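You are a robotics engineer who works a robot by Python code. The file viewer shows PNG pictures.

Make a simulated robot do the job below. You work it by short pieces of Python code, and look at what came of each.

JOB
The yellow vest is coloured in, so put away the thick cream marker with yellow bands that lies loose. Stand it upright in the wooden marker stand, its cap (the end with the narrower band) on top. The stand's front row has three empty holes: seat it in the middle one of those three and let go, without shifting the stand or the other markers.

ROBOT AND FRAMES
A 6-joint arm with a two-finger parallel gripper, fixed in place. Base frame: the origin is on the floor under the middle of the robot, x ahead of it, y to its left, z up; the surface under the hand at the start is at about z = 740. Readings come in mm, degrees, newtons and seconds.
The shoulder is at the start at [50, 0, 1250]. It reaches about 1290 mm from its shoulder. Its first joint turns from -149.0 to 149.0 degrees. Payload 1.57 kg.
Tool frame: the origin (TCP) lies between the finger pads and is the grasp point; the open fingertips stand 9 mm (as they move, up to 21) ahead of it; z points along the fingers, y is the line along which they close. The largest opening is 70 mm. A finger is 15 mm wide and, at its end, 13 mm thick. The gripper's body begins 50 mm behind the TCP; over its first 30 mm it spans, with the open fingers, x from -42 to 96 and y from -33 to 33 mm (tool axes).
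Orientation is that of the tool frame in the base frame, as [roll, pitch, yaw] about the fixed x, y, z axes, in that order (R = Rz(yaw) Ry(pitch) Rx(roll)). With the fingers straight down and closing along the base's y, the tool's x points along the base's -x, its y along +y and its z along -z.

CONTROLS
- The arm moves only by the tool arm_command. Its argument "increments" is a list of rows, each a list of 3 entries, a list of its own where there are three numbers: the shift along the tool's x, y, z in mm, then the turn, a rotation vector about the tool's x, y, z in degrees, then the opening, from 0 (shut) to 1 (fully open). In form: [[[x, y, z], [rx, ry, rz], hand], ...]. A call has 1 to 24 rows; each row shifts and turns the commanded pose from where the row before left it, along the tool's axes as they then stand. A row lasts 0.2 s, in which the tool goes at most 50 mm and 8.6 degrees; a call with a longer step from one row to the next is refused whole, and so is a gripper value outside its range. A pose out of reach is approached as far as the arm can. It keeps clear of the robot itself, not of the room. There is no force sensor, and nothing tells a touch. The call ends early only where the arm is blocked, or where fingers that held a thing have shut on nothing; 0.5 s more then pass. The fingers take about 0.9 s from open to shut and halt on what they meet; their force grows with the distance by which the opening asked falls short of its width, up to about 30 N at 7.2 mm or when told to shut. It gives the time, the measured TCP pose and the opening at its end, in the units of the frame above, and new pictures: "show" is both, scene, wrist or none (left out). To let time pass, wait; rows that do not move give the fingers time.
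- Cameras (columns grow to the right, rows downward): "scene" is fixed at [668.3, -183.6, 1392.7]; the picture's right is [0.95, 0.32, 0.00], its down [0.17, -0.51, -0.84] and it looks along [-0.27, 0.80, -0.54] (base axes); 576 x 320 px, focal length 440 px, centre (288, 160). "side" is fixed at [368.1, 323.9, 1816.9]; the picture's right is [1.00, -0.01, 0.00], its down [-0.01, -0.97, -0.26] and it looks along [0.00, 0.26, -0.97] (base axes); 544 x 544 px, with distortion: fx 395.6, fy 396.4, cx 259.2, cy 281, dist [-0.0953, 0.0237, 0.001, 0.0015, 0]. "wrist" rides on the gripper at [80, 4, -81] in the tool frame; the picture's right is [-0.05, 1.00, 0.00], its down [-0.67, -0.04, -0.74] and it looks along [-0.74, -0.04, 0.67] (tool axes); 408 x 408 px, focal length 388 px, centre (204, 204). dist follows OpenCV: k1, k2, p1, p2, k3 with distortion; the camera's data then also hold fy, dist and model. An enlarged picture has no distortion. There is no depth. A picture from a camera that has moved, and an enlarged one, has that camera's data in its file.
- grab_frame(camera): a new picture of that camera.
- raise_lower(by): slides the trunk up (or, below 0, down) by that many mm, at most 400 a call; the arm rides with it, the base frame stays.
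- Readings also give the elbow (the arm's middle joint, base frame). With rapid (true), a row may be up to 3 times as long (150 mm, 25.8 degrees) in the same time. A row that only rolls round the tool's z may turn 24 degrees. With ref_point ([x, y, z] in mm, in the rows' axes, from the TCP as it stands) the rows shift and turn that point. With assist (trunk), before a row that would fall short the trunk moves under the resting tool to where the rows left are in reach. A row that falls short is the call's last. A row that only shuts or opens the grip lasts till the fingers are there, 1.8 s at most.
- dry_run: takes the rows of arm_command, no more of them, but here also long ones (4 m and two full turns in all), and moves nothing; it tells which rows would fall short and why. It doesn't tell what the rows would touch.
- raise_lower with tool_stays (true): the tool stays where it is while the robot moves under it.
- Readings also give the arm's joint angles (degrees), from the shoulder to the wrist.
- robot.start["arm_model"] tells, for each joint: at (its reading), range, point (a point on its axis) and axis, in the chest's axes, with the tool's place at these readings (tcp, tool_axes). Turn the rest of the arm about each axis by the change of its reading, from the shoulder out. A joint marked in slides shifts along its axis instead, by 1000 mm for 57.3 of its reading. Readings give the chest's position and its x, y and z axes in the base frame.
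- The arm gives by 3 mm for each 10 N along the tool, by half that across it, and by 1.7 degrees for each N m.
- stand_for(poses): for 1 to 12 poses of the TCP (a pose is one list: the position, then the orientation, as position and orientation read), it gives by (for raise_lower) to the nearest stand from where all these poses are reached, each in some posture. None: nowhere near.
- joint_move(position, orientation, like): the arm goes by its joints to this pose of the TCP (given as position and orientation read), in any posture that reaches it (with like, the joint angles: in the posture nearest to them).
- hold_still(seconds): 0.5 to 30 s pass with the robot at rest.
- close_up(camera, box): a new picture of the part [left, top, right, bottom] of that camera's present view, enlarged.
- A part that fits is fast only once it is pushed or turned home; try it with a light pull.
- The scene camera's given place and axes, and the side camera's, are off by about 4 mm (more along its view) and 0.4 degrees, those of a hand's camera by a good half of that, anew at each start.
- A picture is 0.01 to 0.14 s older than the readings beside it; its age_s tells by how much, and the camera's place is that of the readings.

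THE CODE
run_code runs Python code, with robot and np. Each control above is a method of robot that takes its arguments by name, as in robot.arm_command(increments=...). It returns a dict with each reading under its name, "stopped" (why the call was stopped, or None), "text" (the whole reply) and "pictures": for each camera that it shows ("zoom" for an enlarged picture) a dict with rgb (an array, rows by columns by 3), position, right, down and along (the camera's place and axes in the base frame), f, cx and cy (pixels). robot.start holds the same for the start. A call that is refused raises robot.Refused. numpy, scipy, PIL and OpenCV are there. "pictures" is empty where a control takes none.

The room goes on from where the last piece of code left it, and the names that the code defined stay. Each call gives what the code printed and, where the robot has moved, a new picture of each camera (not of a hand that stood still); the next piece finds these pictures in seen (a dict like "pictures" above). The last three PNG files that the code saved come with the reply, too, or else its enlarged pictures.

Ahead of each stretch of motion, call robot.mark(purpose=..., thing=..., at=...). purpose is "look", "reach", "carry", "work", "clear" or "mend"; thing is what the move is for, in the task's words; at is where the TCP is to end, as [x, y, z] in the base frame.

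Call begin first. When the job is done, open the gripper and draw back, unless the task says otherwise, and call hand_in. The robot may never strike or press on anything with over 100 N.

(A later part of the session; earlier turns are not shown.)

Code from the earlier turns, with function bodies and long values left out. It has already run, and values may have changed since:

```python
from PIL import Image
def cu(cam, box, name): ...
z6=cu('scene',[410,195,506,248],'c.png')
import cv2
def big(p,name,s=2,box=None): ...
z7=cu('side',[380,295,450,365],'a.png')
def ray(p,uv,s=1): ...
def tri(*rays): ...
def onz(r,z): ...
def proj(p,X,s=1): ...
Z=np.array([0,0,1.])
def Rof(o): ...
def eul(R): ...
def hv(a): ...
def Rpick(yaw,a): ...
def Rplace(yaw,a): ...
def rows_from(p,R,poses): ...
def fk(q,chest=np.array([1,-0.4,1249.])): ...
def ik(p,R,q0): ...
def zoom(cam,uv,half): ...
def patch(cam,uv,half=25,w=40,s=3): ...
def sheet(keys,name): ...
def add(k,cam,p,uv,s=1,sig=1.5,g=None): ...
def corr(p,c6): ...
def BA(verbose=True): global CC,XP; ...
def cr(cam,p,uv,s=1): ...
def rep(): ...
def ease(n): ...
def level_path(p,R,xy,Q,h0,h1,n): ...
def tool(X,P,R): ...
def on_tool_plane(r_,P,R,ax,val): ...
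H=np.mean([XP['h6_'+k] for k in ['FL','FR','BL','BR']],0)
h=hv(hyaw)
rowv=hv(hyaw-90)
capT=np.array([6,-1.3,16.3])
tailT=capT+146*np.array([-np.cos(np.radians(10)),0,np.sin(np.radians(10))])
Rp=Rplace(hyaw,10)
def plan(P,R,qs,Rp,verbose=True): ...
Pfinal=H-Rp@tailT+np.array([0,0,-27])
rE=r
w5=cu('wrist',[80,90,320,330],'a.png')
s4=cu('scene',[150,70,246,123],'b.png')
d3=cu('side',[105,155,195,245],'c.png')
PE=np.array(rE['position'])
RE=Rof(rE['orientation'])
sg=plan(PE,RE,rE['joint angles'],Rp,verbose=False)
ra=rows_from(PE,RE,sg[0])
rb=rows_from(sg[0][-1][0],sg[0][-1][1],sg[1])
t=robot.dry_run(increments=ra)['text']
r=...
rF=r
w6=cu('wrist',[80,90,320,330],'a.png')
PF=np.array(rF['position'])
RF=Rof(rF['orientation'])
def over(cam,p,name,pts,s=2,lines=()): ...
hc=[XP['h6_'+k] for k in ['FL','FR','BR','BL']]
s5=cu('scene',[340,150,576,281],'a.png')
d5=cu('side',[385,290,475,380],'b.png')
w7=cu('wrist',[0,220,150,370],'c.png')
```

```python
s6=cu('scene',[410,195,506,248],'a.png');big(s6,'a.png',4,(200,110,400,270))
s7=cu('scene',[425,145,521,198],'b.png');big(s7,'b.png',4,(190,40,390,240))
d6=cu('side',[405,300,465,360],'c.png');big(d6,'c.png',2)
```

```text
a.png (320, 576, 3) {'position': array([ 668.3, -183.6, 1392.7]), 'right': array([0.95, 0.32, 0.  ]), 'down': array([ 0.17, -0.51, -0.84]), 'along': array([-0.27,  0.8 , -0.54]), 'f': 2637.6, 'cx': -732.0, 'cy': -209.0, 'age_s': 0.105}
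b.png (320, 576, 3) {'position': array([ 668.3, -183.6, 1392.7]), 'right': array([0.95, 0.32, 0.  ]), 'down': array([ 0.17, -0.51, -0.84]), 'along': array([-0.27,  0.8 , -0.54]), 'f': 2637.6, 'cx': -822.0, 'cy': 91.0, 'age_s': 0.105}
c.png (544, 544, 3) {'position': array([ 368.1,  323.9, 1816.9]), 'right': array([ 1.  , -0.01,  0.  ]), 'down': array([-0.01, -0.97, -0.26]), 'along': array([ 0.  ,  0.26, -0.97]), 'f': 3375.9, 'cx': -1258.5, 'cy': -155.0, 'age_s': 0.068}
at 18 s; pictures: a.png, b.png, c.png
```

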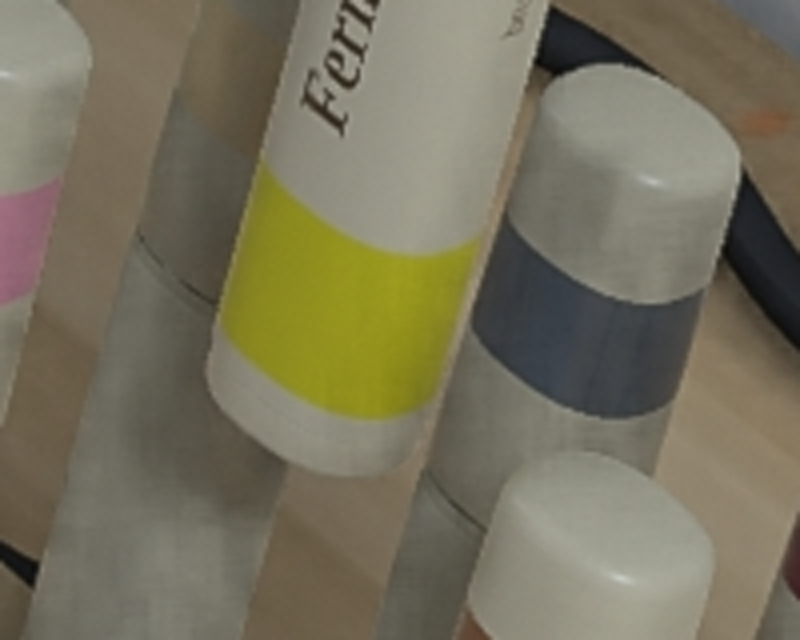

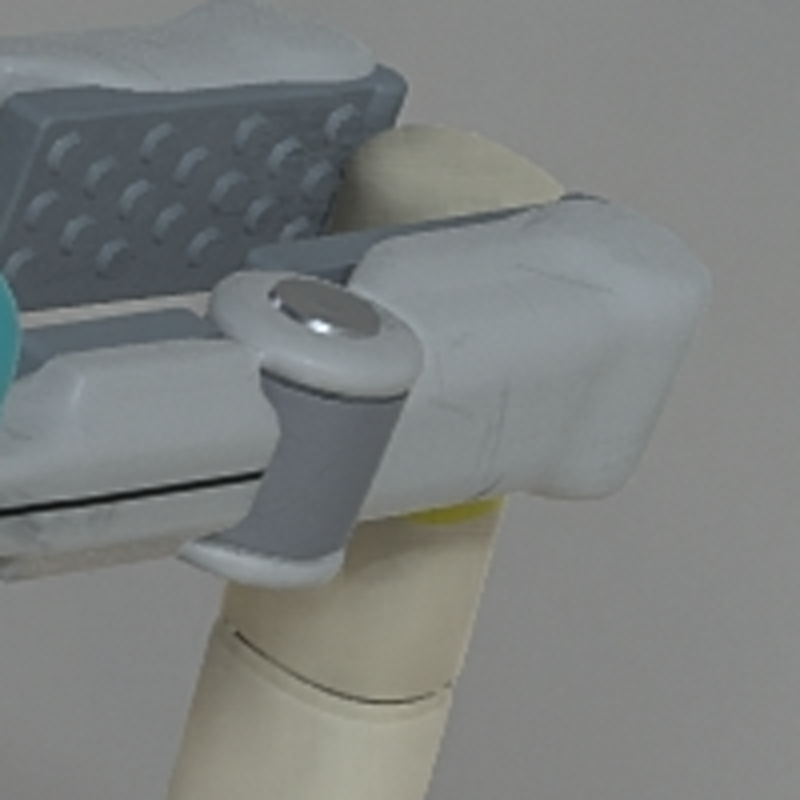

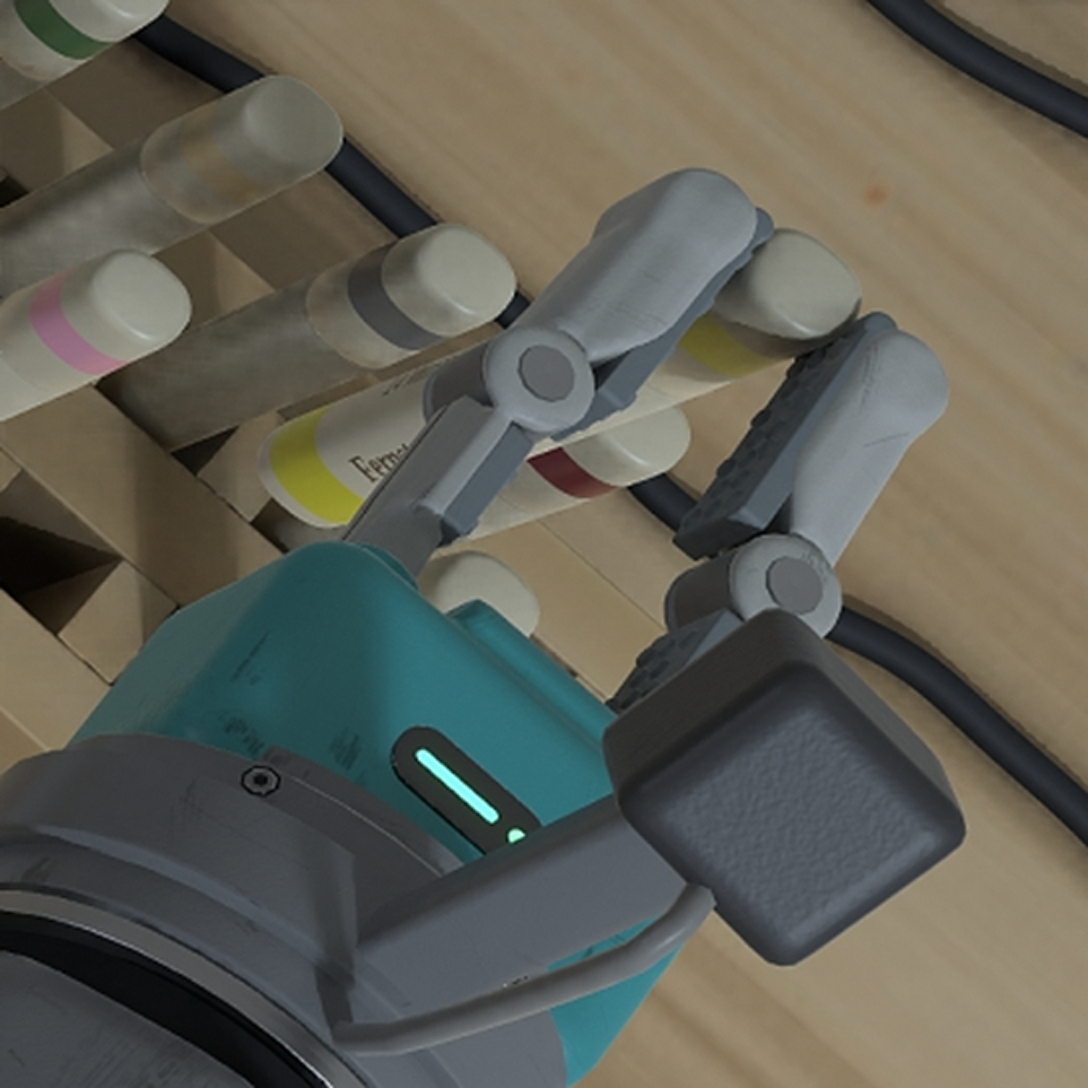

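```python
def rel(X): return np.array([(X-H)@h,(X-H)@rowv,X[2]-H[2]])
def c4(uv,o): return (o[0]+uv[0]/4,o[1]+uv[1]/4)
bl,e1=tri(cr('scene',s6,c4((327,361.5),(200,110))),cr('side',d6,(312,473),2))
ct,e2=tri(cr('scene',s7,c4((462,178),(190,40))),cr('side',d6,(803,281),2))
pv,e3=tri(cr('scene',s7,c4((325,305),(190,40))),cr('side',d6,(795,584),2))
print('band low',rel(bl),e1,'cap',rel(ct),e2,'pivot',rel(pv),e3,tool(pv,PF,RF),tool(ct,PF,RF),tool(bl,PF,RF))
pv2=onz(cr('side',d6,(548,373),2),pv[2]);print(rel(pv2),np.degrees(np.arctan2(*(rel(pv)-rel(pv2))[:2])))
print('wrist: hole back corners',rel(onz(cr('wrist',w6,(512,981),2.5),H[2])),rel(onz(cr('wrist',w6,(608,980),2.5),H[2])),rel(XP['h6_BL']),rel(XP['h6_BR']))
print('wrist: corner',rel(onz(cr('wrist',w6,(929,740),2.5),H[2])),rel(XP['corner']))
pink=tri(cr('side',z7,(502,333),2),cr('scene',z6,(198,114)))[0];brown=tri(cr('side',z7,(803,595),2),cr('scene',z6,(350,238)))[0]
print('wrist: pink',rel(onz(cr('wrist',w6,(330,838),2.5),pink[2])),rel(pink),rel(brown))
print('reading tail',rel(PF+RF@tailT),rel(PF+RF@capT))
```

```text
band low [ 0.67  3.75 95.  ] [0.63, 0.63] cap [  1.5    2.46 235.84] [0.25, 0.25] pivot [-32.71  20.61 246.45] [0.25, 0.25] [  9.5   18.77 -18.45] [ 4.92  0.75 17.14] [-134.01    1.74   40.28]
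[-32.72 -14.63 246.45] 0.020757033540292593
wrist: hole back corners [  9.2  -15.68   0.  ] [9.05 3.18 0.  ] [ 8.01 -9.84  0.01] [ 8.04  9.73 -0.01]
wrist: corner [57.9  72.07  0.  ] [57.03 78.7  -0.87]
wrist: pink [  1.75 -35.58 102.25] [ -0.22 -30.1  102.25] [ -0.4   29.64 102.46]
reading tail [ 1.36  0.72 91.04] [  0.85   0.42 237.04]
at 18 s; pictures: none, as the robot has not moved
```

```python
print('cam in tool',tool(w6['position'],PF,RF),RF.T@w6['along'],RF.T@w6['right'])
print('cam in tool E',tool(w5['position'],PE,RE),RE.T@w5['along'],RE.T@w5['right'])
print('wrist band top',rel(onz(cr('wrist',w6,(565.5,825),2.5),H[2]+108)))
print('wrist band low',rel(onz(cr('wrist',w6,(568,860),2.5),H[2]+95)))
print('wrist cap',rel(onz(cr('wrist',w6,(502,184),2.5),ct[2])))
print('wrist pivots',rel(onz(cr('wrist',w6,(181,518),2.5),pv[2])),rel(onz(cr('wrist',w6,(803,496),2.5),pv[2])))
```

```text
cam in tool [ 78.65   2.29 -78.68] [-0.75 -0.04  0.67] [-0.05  1.   -0.  ]
cam in tool E [ 80.31   5.16 -80.05] [-0.74 -0.04  0.67] [-0.05  1.   -0.  ]
wrist band top [  0.76  -1.92 108.  ]
wrist band low [ 0.31 -1.97 95.  ]
wrist cap [  2.02  -2.52 235.84]
wrist pivots [-32.1  -19.98 246.45] [-31.88  15.19 246.45]
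at 18 s; pictures: none, as the robot has not moved
```

```python
d=-3.6*rowv-0.6*h
r=robot.arm_command(increments=[[(Rp.T@d).tolist(),[0,0,0],0.0]]);print(r['position'],r['orientation'],r['stopped'])
r=robot.raise_lower(by=-83);print(r['text']);rG=r
PG=np.array(rG['position']);RG=Rof(rG['orientation'])
s8=cu('scene',[400,228,496,281],'a.png');big(s8,'a.png',4,(170,100,370,300))
d7=cu('side',[390,305,450,365],'b.png');big(d7,'b.png',2)
w8=cu('wrist',[163,240,263,340],'c.png');big(w8,'c.png',2)
```

```text
[753.2, 450.2, 1026.4] [179.4, -80.2, 45.8] None
time: 20.2
position: [750.8, 449.2, 943.5]
orientation: [179.3, -80.2, 45.8]
opening: 14.7
joint angles: [-29.1, 0.0, 5.0, 5.0, 57.8, -18.9, 120.7]
elbow: [535.6, 267.5, 976.2]
trunk travel left (down, up): [-471.0, 499.0]
chest position: [-0.3, 0.8, 976.6]
chest axes: [[1.0, 0.0, -0.0001], [0.0, 1.0, -0.0001], [0.0001, 0.0001, 1.0]]
a.png (320, 576, 3) {'position': array([ 668.3, -183.6, 1392.7]), 'right': array([0.95, 0.32, 0.  ]), 'down': array([ 0.17, -0.51, -0.84]), 'along': array([-0.27,  0.8 , -0.54]), 'f': 2637.6, 'cx': -672.0, 'cy': -407.0, 'age_s': 0.1}
b.png (544, 544, 3) {'position': array([ 368.1,  323.9, 1816.9]), 'right': array([ 1.  , -0.01,  0.  ]), 'down': array([-0.01, -0.97, -0.26]), 'along': array([ 0.  ,  0.26, -0.97]), 'f': 3400.2, 'cx': -1134.3, 'cy': -200.3, 'age_s': 0.062}
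c.png (408, 408, 3) {'position': array([ 708.9,  400.4, 1036.4]), 'right': array([ 0.7 , -0.71, -0.05]), 'down': array([-0.62, -0.58, -0.53]), 'along': array([ 0.35,  0.4 , -0.85]), 'f': 1581.2, 'cx': 167.3, 'cy': -146.9, 'age_s': 0.034}
at 20 s; pictures: scene, wrist, side, a.png, b.png, c.png
```

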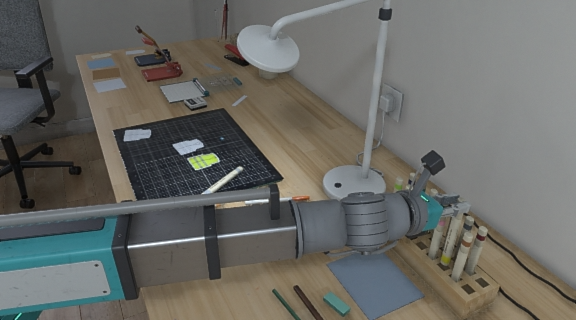

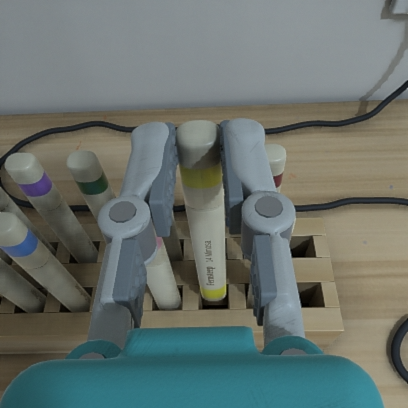

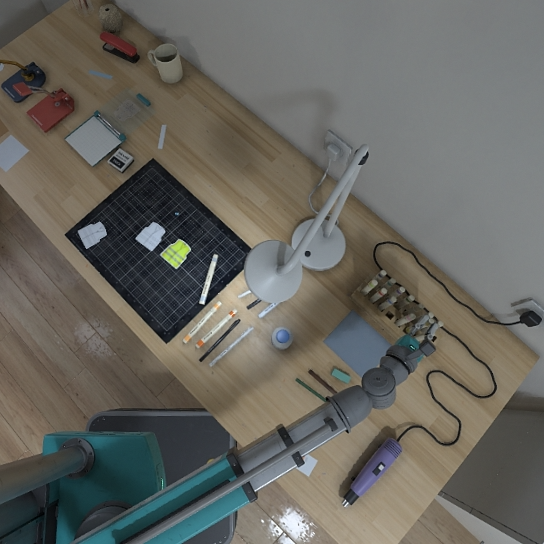

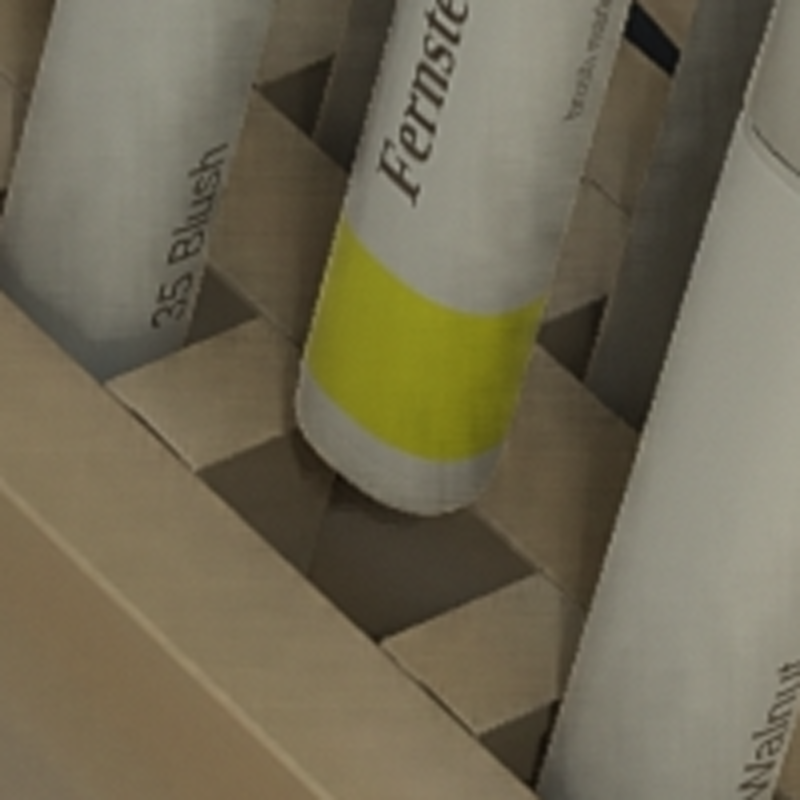

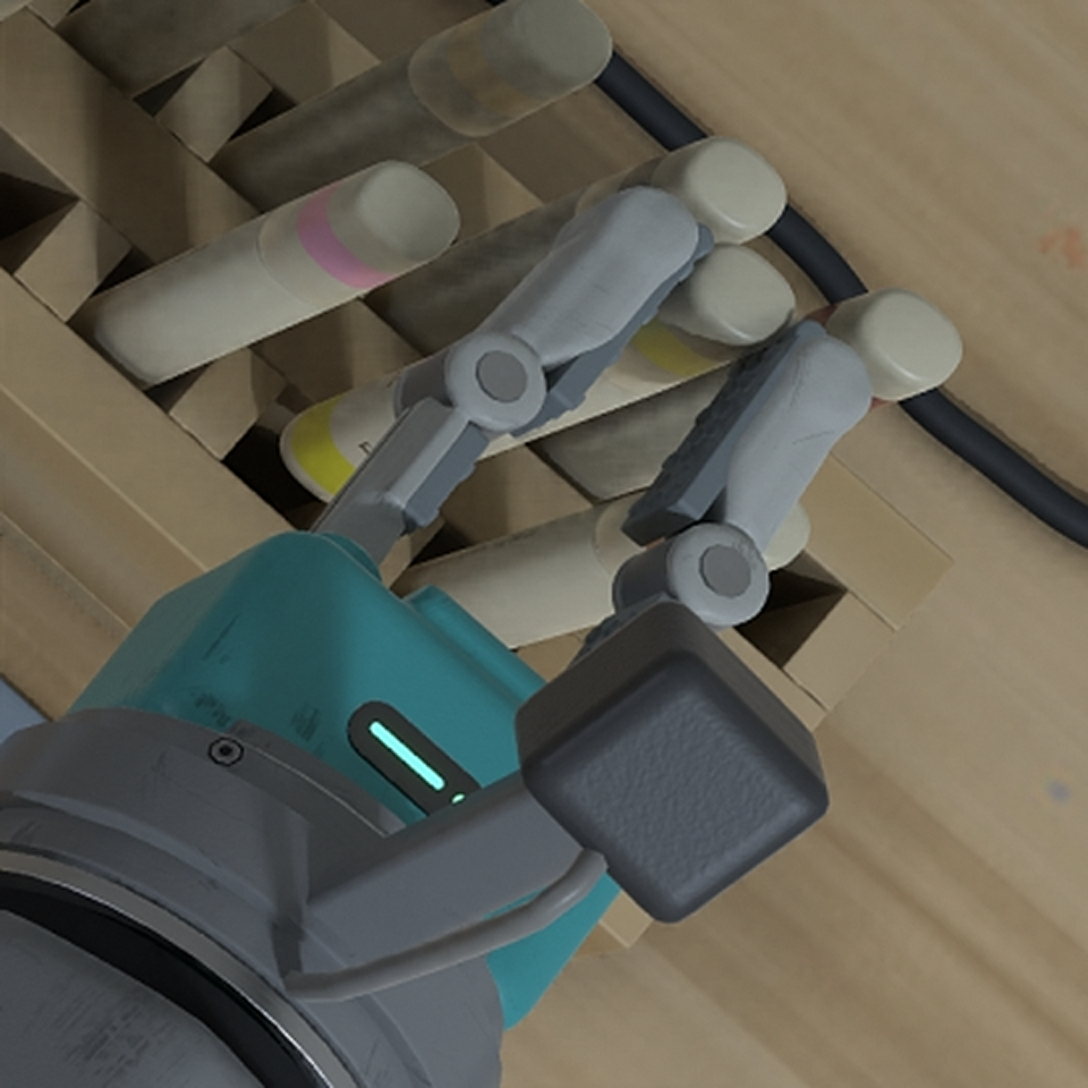

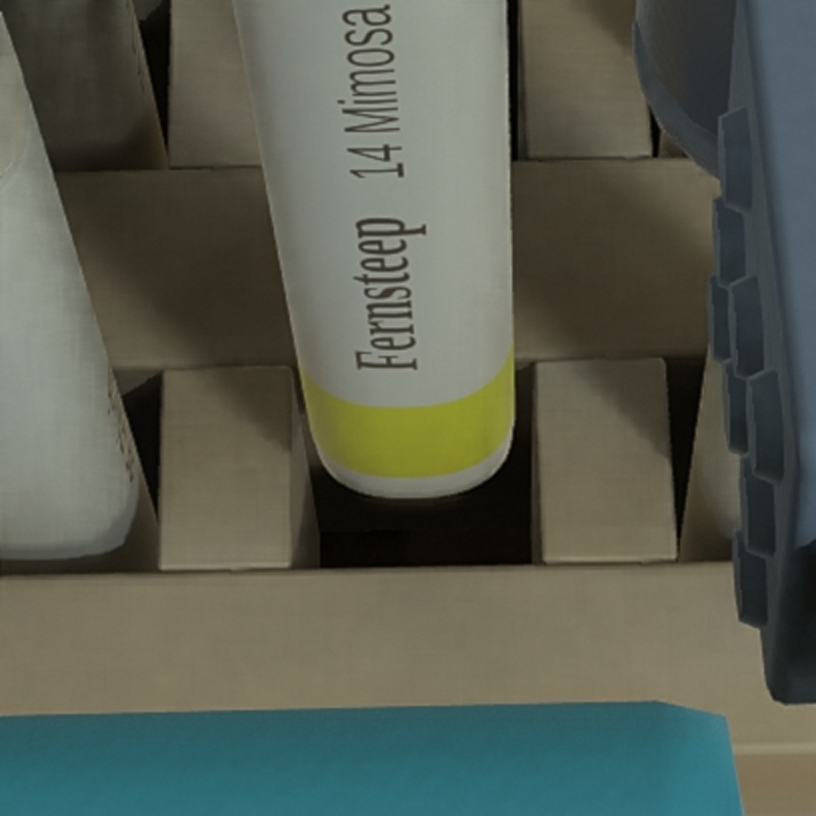

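```python
s9=cu('scene',[410,180,506,233],'b.png');big(s9,'b.png',4,(130,40,400,260))
ra_=cr('scene',s8,c4(((305+503)/2,(364+442)/2),(170,100)))
print('band low',[rel(onz(ra_,H[2]+z)) for z in (11,12,13)])
bl2,e1=tri(ra_,cr('side',d7,(329,462),2));print(rel(bl2),e1)
hw=[onz(cr('wrist',w8,uv,2),H[2]) for uv in [(293,569),(542,564),(534,360),(292,366)]]
print([rel(x) for x in hw]);hwc=np.mean(hw,0)
for uv,z in [((408,350),25),((414,420),12)]: print('wrist',rel(onz(cr('wrist',w8,uv,2),H[2]+z))-rel(hwc))
print('wrist front edge of band low',rel(onz(cr('wrist',w8,(415,477),2),H[2]+12))-rel(hwc))
for z in (151,152,153,154): print('cap side',rel(onz(cr('side',d7,(742,291),2),H[2]+z)))
```

```text
b.png (320, 576, 3) {'position': array([ 668.3, -183.6, 1392.7]), 'right': array([0.95, 0.32, 0.  ]), 'down': array([ 0.17, -0.51, -0.84]), 'along': array([-0.27,  0.8 , -0.54]), 'f': 2637.6, 'cx': -732.0, 'cy': -119.0, 'age_s': 0.1}
band low [array([ 1.75, -1.01, 11.  ]), array([ 0.86, -0.35, 12.  ]), array([-0.03,  0.3 , 13.  ])]
[-1.05  0.21 13.16] [0.79, 0.79]
[array([ -6.95, -14.21,   0.  ]), array([-6.92,  5.15,  0.  ]), array([9.63, 5.15, 0.  ]), array([  9.55, -14.35,   0.  ])]
wrist [-0.03  0.2  25.  ]
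wrist [-0.71  0.25 12.  ]
wrist front edge of band low [-5.13  0.25 12.  ]
cap side [  2.03  -0.69 151.  ]
cap side [  1.6  -0.9 152. ]
cap side [  1.17  -1.11 153.  ]
cap side [  0.74  -1.32 154.  ]
at 20 s; pictures: b.png
```

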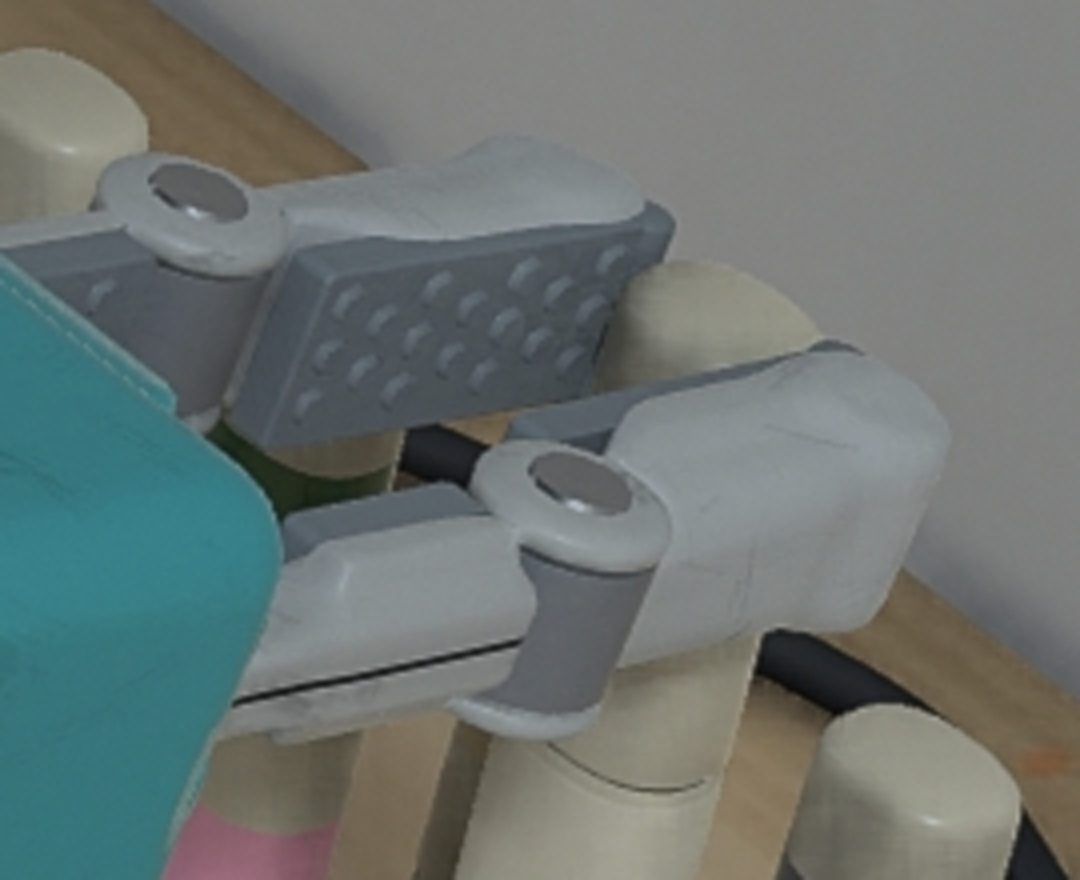

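```python
r=robot.raise_lower(by=-35);print(r['text']);rH=r
s10=cu('scene',[410,197,506,250],'a.png');big(s10,'a.png',3,(100,20,460,320))
d8=cu('side',[390,305,450,365],'b.png');big(d8,'b.png',2)
w9=cu('wrist',[60,70,340,350],'c.png');big(w9,'c.png',2.5)
```

```text
time: 21.3
position: [752.5, 449.5, 909.8]
orientation: [179.4, -80.2, 45.8]
opening: 14.7
joint angles: [-29.1, 0.0, 5.0, 5.0, 57.8, -18.9, 120.7]
elbow: [534.3, 269.9, 940.6]
trunk travel left (down, up): [-436.0, 534.0]
chest position: [-0.1, -0.2, 941.8]
chest axes: [[1.0, 0.0, -0.0001], [0.0, 1.0, 0.0], [0.0001, 0.0, 1.0]]
a.png (320, 576, 3) {'position': array([ 668.3, -183.6, 1392.7]), 'right': array([0.95, 0.32, 0.  ]), 'down': array([ 0.17, -0.51, -0.84]), 'along': array([-0.27,  0.8 , -0.54]), 'f': 2637.6, 'cx': -732.0, 'cy': -221.0, 'age_s': 0.068}
b.png (544, 544, 3) {'position': array([ 368.1,  323.9, 1816.9]), 'right': array([ 1.  , -0.01,  0.  ]), 'down': array([-0.01, -0.97, -0.26]), 'along': array([ 0.  ,  0.26, -0.97]), 'f': 3400.2, 'cx': -1134.3, 'cy': -200.3, 'age_s': 0.098}
c.png (408, 408, 3) {'position': array([ 708. ,  400.8, 1001.8]), 'right': array([ 0.7 , -0.71, -0.05]), 'down': array([-0.62, -0.58, -0.53]), 'along': array([ 0.35,  0.4 , -0.85]), 'f': 564.7, 'cx': 209.8, 'cy': 195.3, 'age_s': 0.036}
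at 21 s; pictures: scene, wrist, side, a.png, b.png, c.png
```

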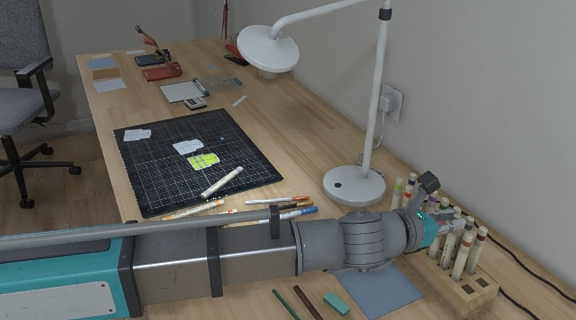

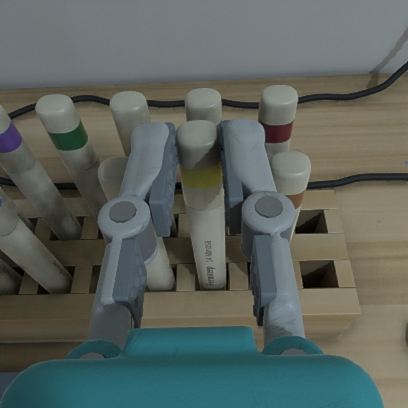

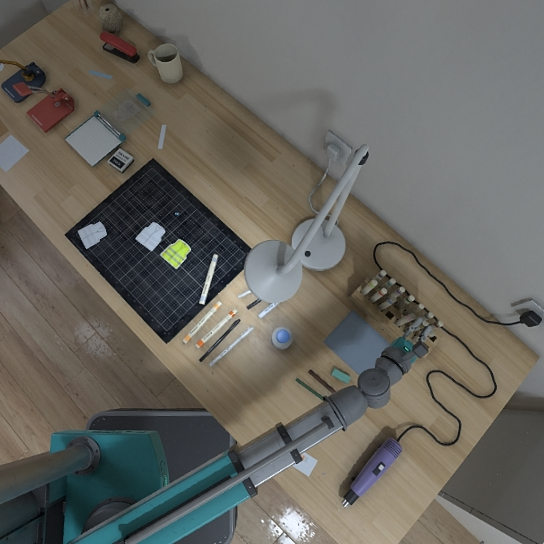

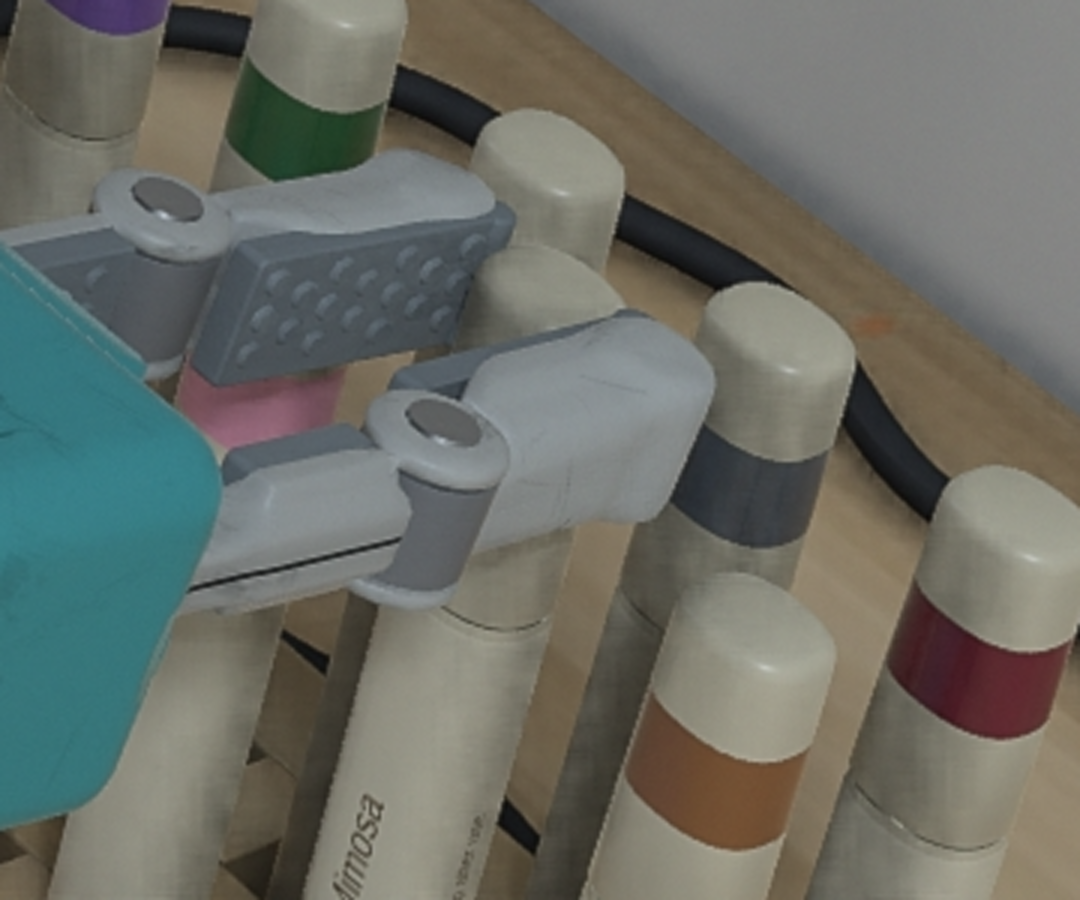

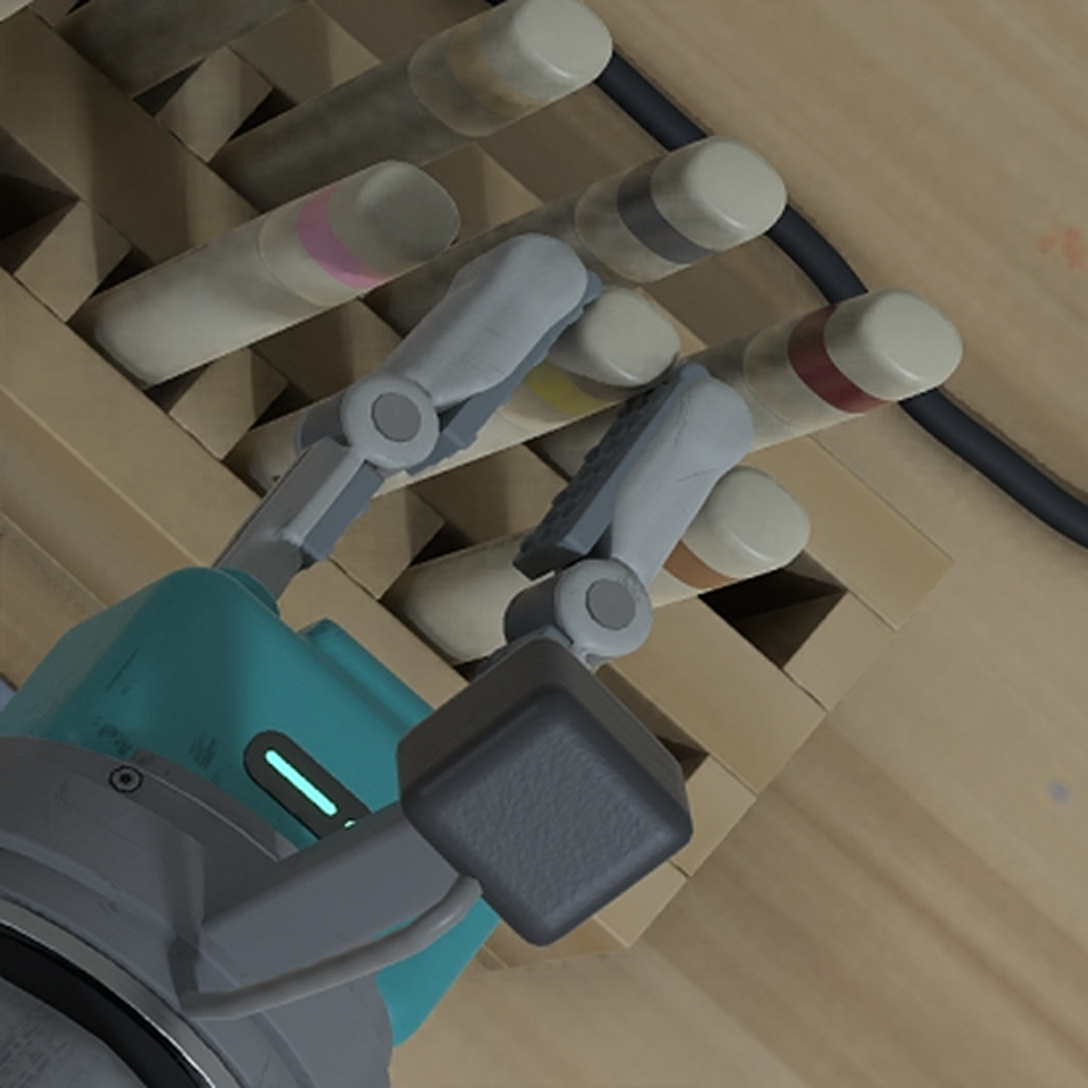

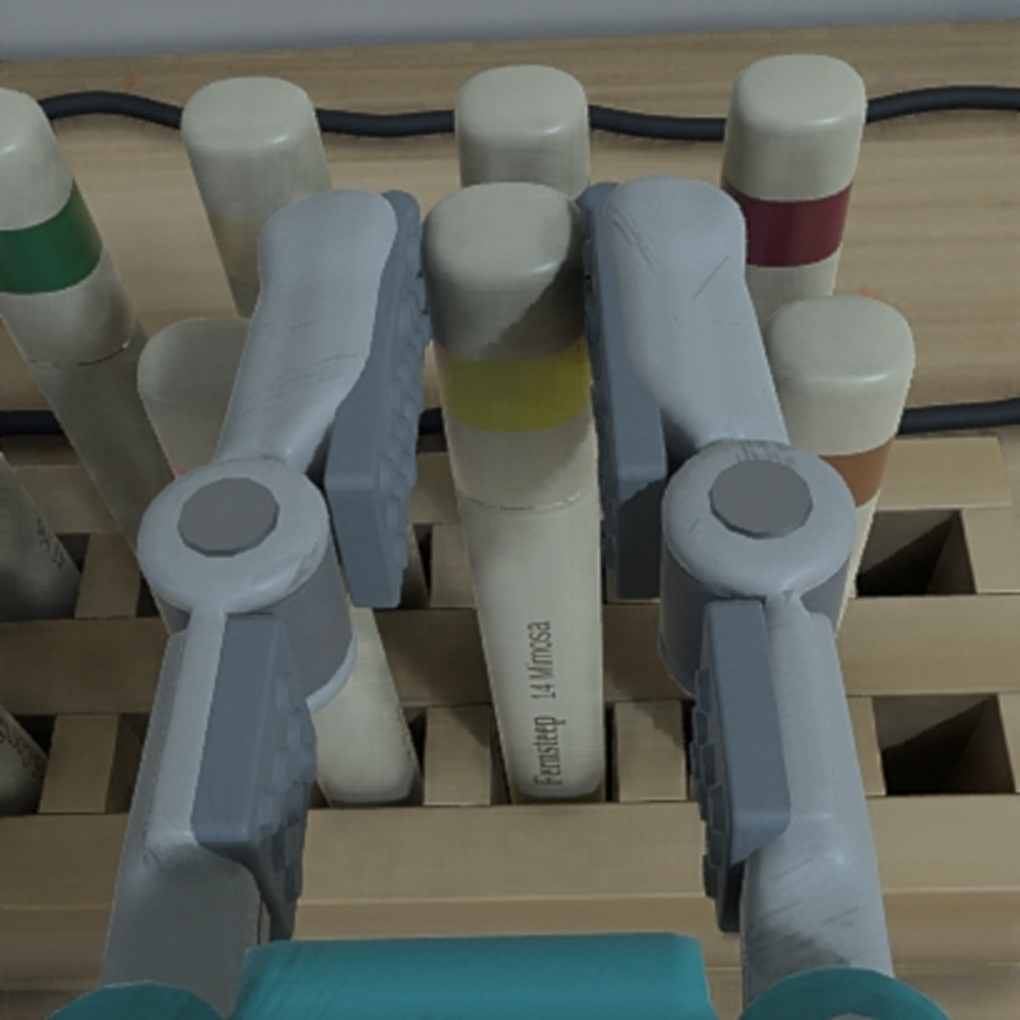

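```python
def c3(uv): return (100+uv[0]/3,20+uv[1]/3)
pL,e1=tri(cr('scene',s10,c3((167,198))),cr('side',d8,(396,416),2));pR,e2=tri(cr('scene',s10,c3((444,420))),cr('side',d8,(611,603),2))
print('pivots',rel(pL),rel(pR),e1,e2)
ct2,e3=tri(cr('scene',s10,c3((550,283))),cr('side',d8,(628,334),2));print('cap',rel(ct2),e3)
# wrist-only, in a frame tied to the picture
zc=w9['position'][2]-(w6['position'][2]-ct[2]);dz=ct2[2]-pink[2];print('left to go',dz)
f=lambda uv,z: rel(onz(cr('wrist',w9,uv,2.5),z))
c0=f((503,230),zc);print(c0)
for nm,uv,z in [('pink outer',(138,368),zc-dz-1.5),('brown outer',(915,345),zc-dz-1.5),('brown inner',(764,345),zc-dz-1.5),('brown c',(841,336),zc-dz),
                ('fingerL',(258,250),zc+2),('fingerR',(746,230),zc+2),('capL',(423,238),zc-1.5),('capR',(585,230),zc-1.5)]:
    print(nm,f(uv,z)-c0)
```

```text
pivots [-33.57 -18.69 128.68] [-33.43  16.81 128.97] [0.09, 0.09] [0.1, 0.1]
cap [  0.5   -1.45 118.86] [0.14, 0.14]
left to go 16.61041336845335
[  1.17  -5.94 119.44]
pink outer [  0.48 -36.64 -18.11]
brown outer [  0.17  38.04 -18.11]
brown inner [  0.76  23.84 -18.11]
brown c [  0.37  30.89 -16.61]
fingerL [ -3.07 -20.3    2.  ]
fingerR [-2.81 20.15  2.  ]
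capL [ 0.79 -7.02 -1.5 ]
capR [ 1.03  6.98 -1.5 ]
at 21 s; pictures: none, as the robot has not moved
```

```python
PH=np.array(rH['position'])
robot.mark(purpose='carry',thing='thick cream marker with yellow bands',at=(PH+0.7*rowv-15.5*Z).tolist())
r=robot.arm_command(increments=[[(Rp.T@(0.7*rowv)).tolist(),[0,0,0],0.0]]);print(r['position'],r['orientation'],r['stopped'])
r=robot.raise_lower(by=-15.5);print(r['text']);rI=r
s11=cu('scene',[410,197,506,250],'a.png');big(s11,'a.png',3,(100,20,460,320))
d9=cu('side',[390,305,450,365],'b.png');big(d9,'b.png',2)
w10=cu('wrist',[60,70,340,350],'c.png');big(w10,'c.png',2.5)
```

```text
[752.2, 448.7, 909.5] [179.4, -80.1, 45.8] None
time: 22.6
position: [752.9, 448.1, 894.5]
orientation: [179.3, -80.2, 45.8]
opening: 14.7
joint angles: [-29.0, 0.0, 5.0, 5.0, 57.9, -18.9, 120.6]
elbow: [533.4, 271.1, 925.5]
trunk travel left (down, up): [-421.0, 549.0]
chest position: [0.7, -0.2, 925.2]
chest axes: [[1.0, 0.0, -0.0001], [0.0, 1.0, -0.0001], [0.0001, 0.0001, 1.0]]
a.png (320, 576, 3) {'position': array([ 668.3, -183.6, 1392.7]), 'right': array([0.95, 0.32, 0.  ]), 'down': array([ 0.17, -0.51, -0.84]), 'along': array([-0.27,  0.8 , -0.54]), 'f': 2637.6, 'cx': -732.0, 'cy': -221.0, 'age_s': 0.065}
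b.png (544, 544, 3) {'position': array([ 368.1,  323.9, 1816.9]), 'right': array([ 1.  , -0.01,  0.  ]), 'down': array([-0.01, -0.97, -0.26]), 'along': array([ 0.  ,  0.26, -0.97]), 'f': 3400.2, 'cx': -1134.3, 'cy': -200.3, 'age_s': 0.095}
c.png (408, 408, 3) {'position': array([709.4, 399.5, 986.4]), 'right': array([ 0.7 , -0.71, -0.05]), 'down': array([-0.62, -0.58, -0.53]), 'along': array([ 0.35,  0.4 , -0.85]), 'f': 564.7, 'cx': 209.8, 'cy': 195.3, 'age_s': 0.033}
at 23 s; pictures: scene, wrist, side, a.png, b.png, c.png
```

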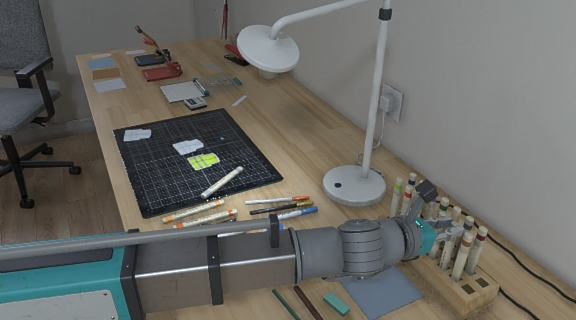

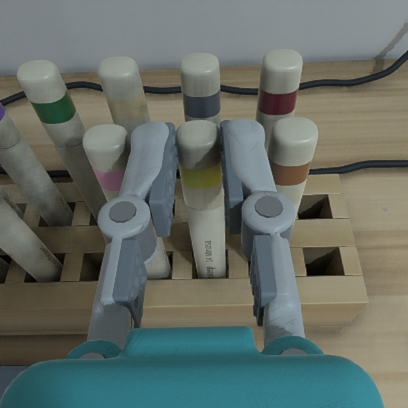

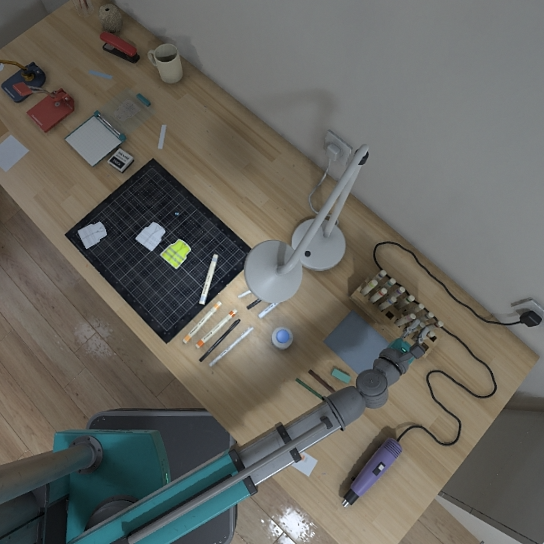

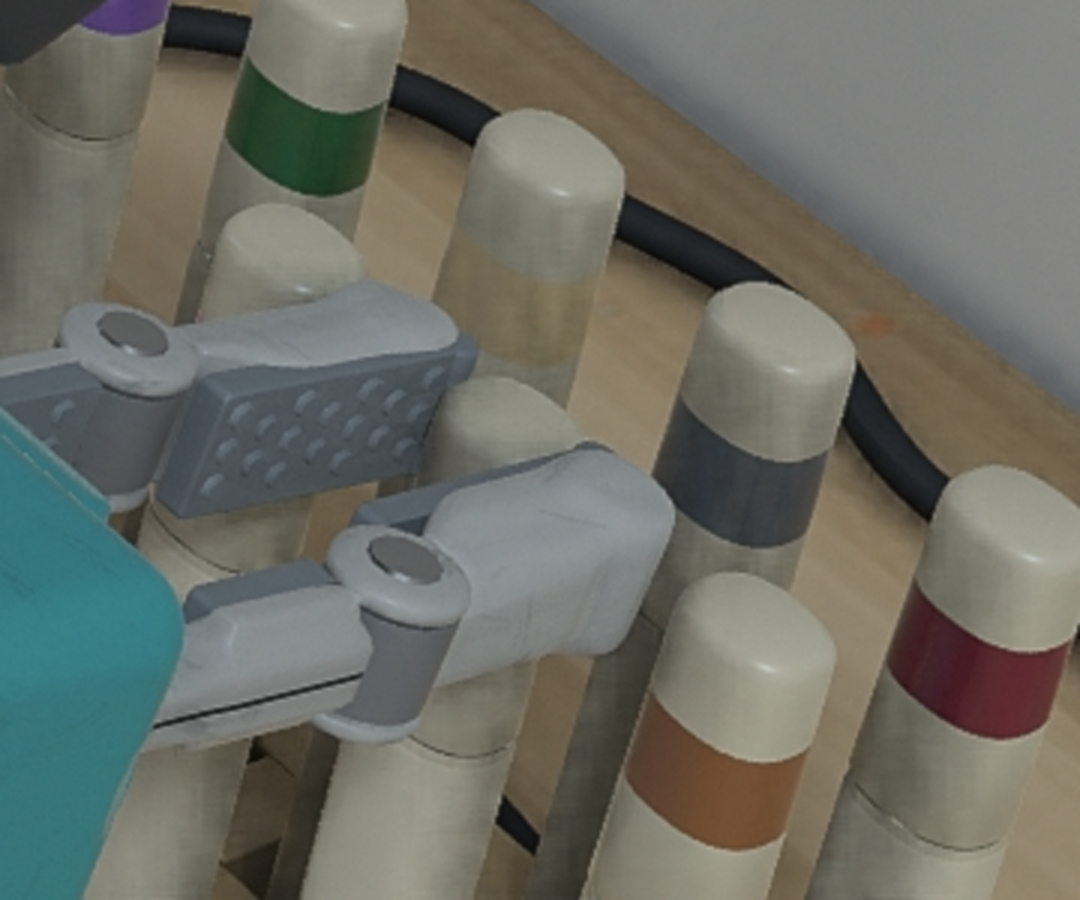

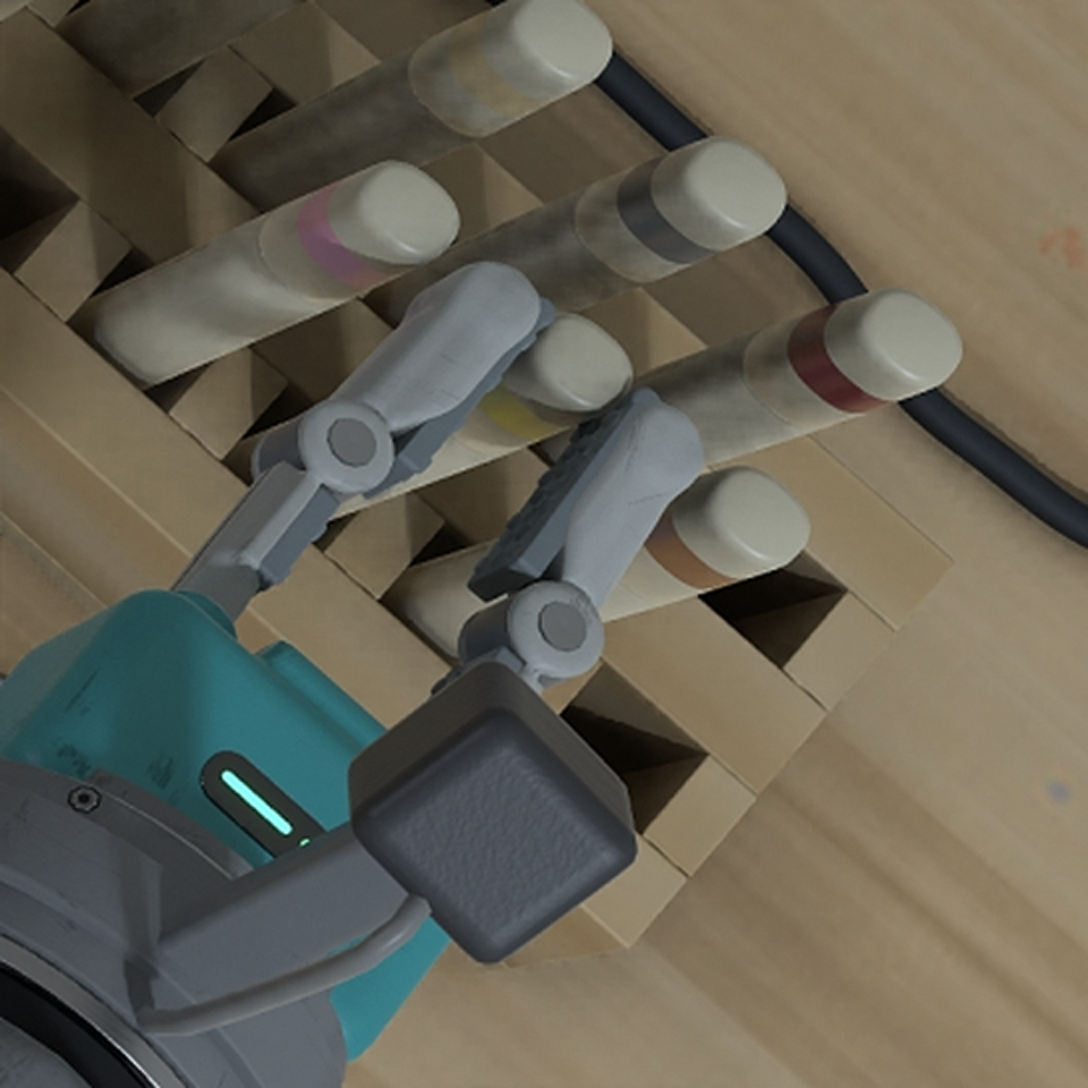

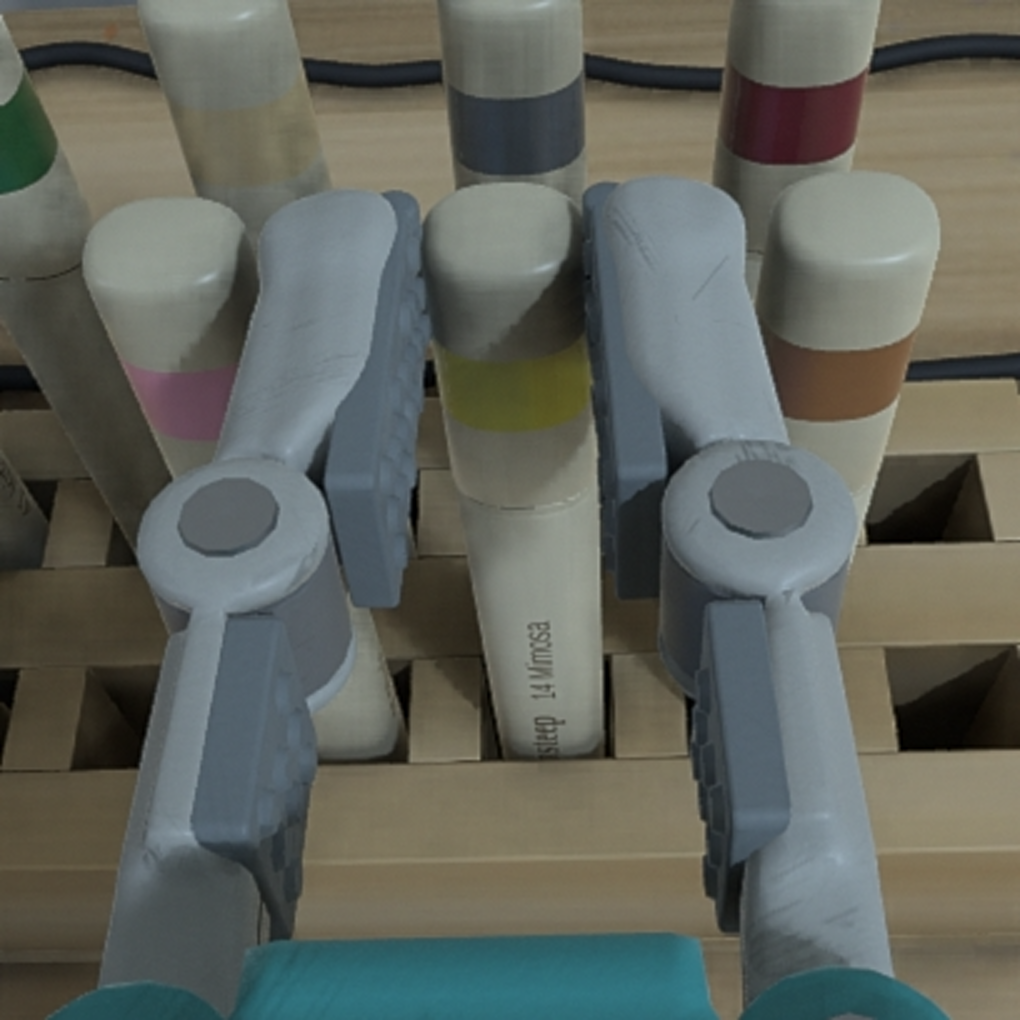

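```python
PI=np.array(rI['position'])
robot.mark(purpose='clear',thing='thick cream marker with yellow bands',at=(PI-80*h).tolist())
r=robot.arm_command(increments=[[[0,0,0],[0,0,0],0.25]]);print(r['text']);rJ=r
d10=cu('side',[390,305,450,365],'b.png');big(d10,'b.png',2)
w11=cu('wrist',[60,70,340,350],'c.png');big(w11,'c.png',2.5)
```

```text
time: 23.3
position: [752.8, 448.1, 894.4]
orientation: [179.4, -80.1, 45.8]
opening: 17.6
joint angles: [-29.0, 0.0, 5.0, 5.0, 57.8, -19.0, 120.7]
elbow: [533.4, 271.1, 925.5]
joints allow a turn about the tool's z of: [50.0, -290.0]
trunk travel left (down, up): [-421.0, 549.0]
chest position: [0.7, -0.3, 925.3]
chest axes: [[1.0, 0.0, -0.0001], [0.0, 1.0, -0.0001], [0.0001, 0.0001, 1.0]]
b.png (544, 544, 3) {'position': array([ 368.1,  323.9, 1816.9]), 'right': array([ 1.  , -0.01,  0.  ]), 'down': array([-0.01, -0.97, -0.26]), 'along': array([ 0.  ,  0.26, -0.97]), 'f': 3400.2, 'cx': -1134.3, 'cy': -200.3, 'age_s': 0.092}
c.png (408, 408, 3) {'position': array([709.6, 399.7, 986.2]), 'right': array([ 0.7 , -0.71, -0.05]), 'down': array([-0.62, -0.58, -0.53]), 'along': array([ 0.34,  0.4 , -0.85]), 'f': 564.7, 'cx': 209.8, 'cy': 195.3, 'age_s': 0.03}
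at 23 s; pictures: scene, wrist, side, b.png, c.png
```

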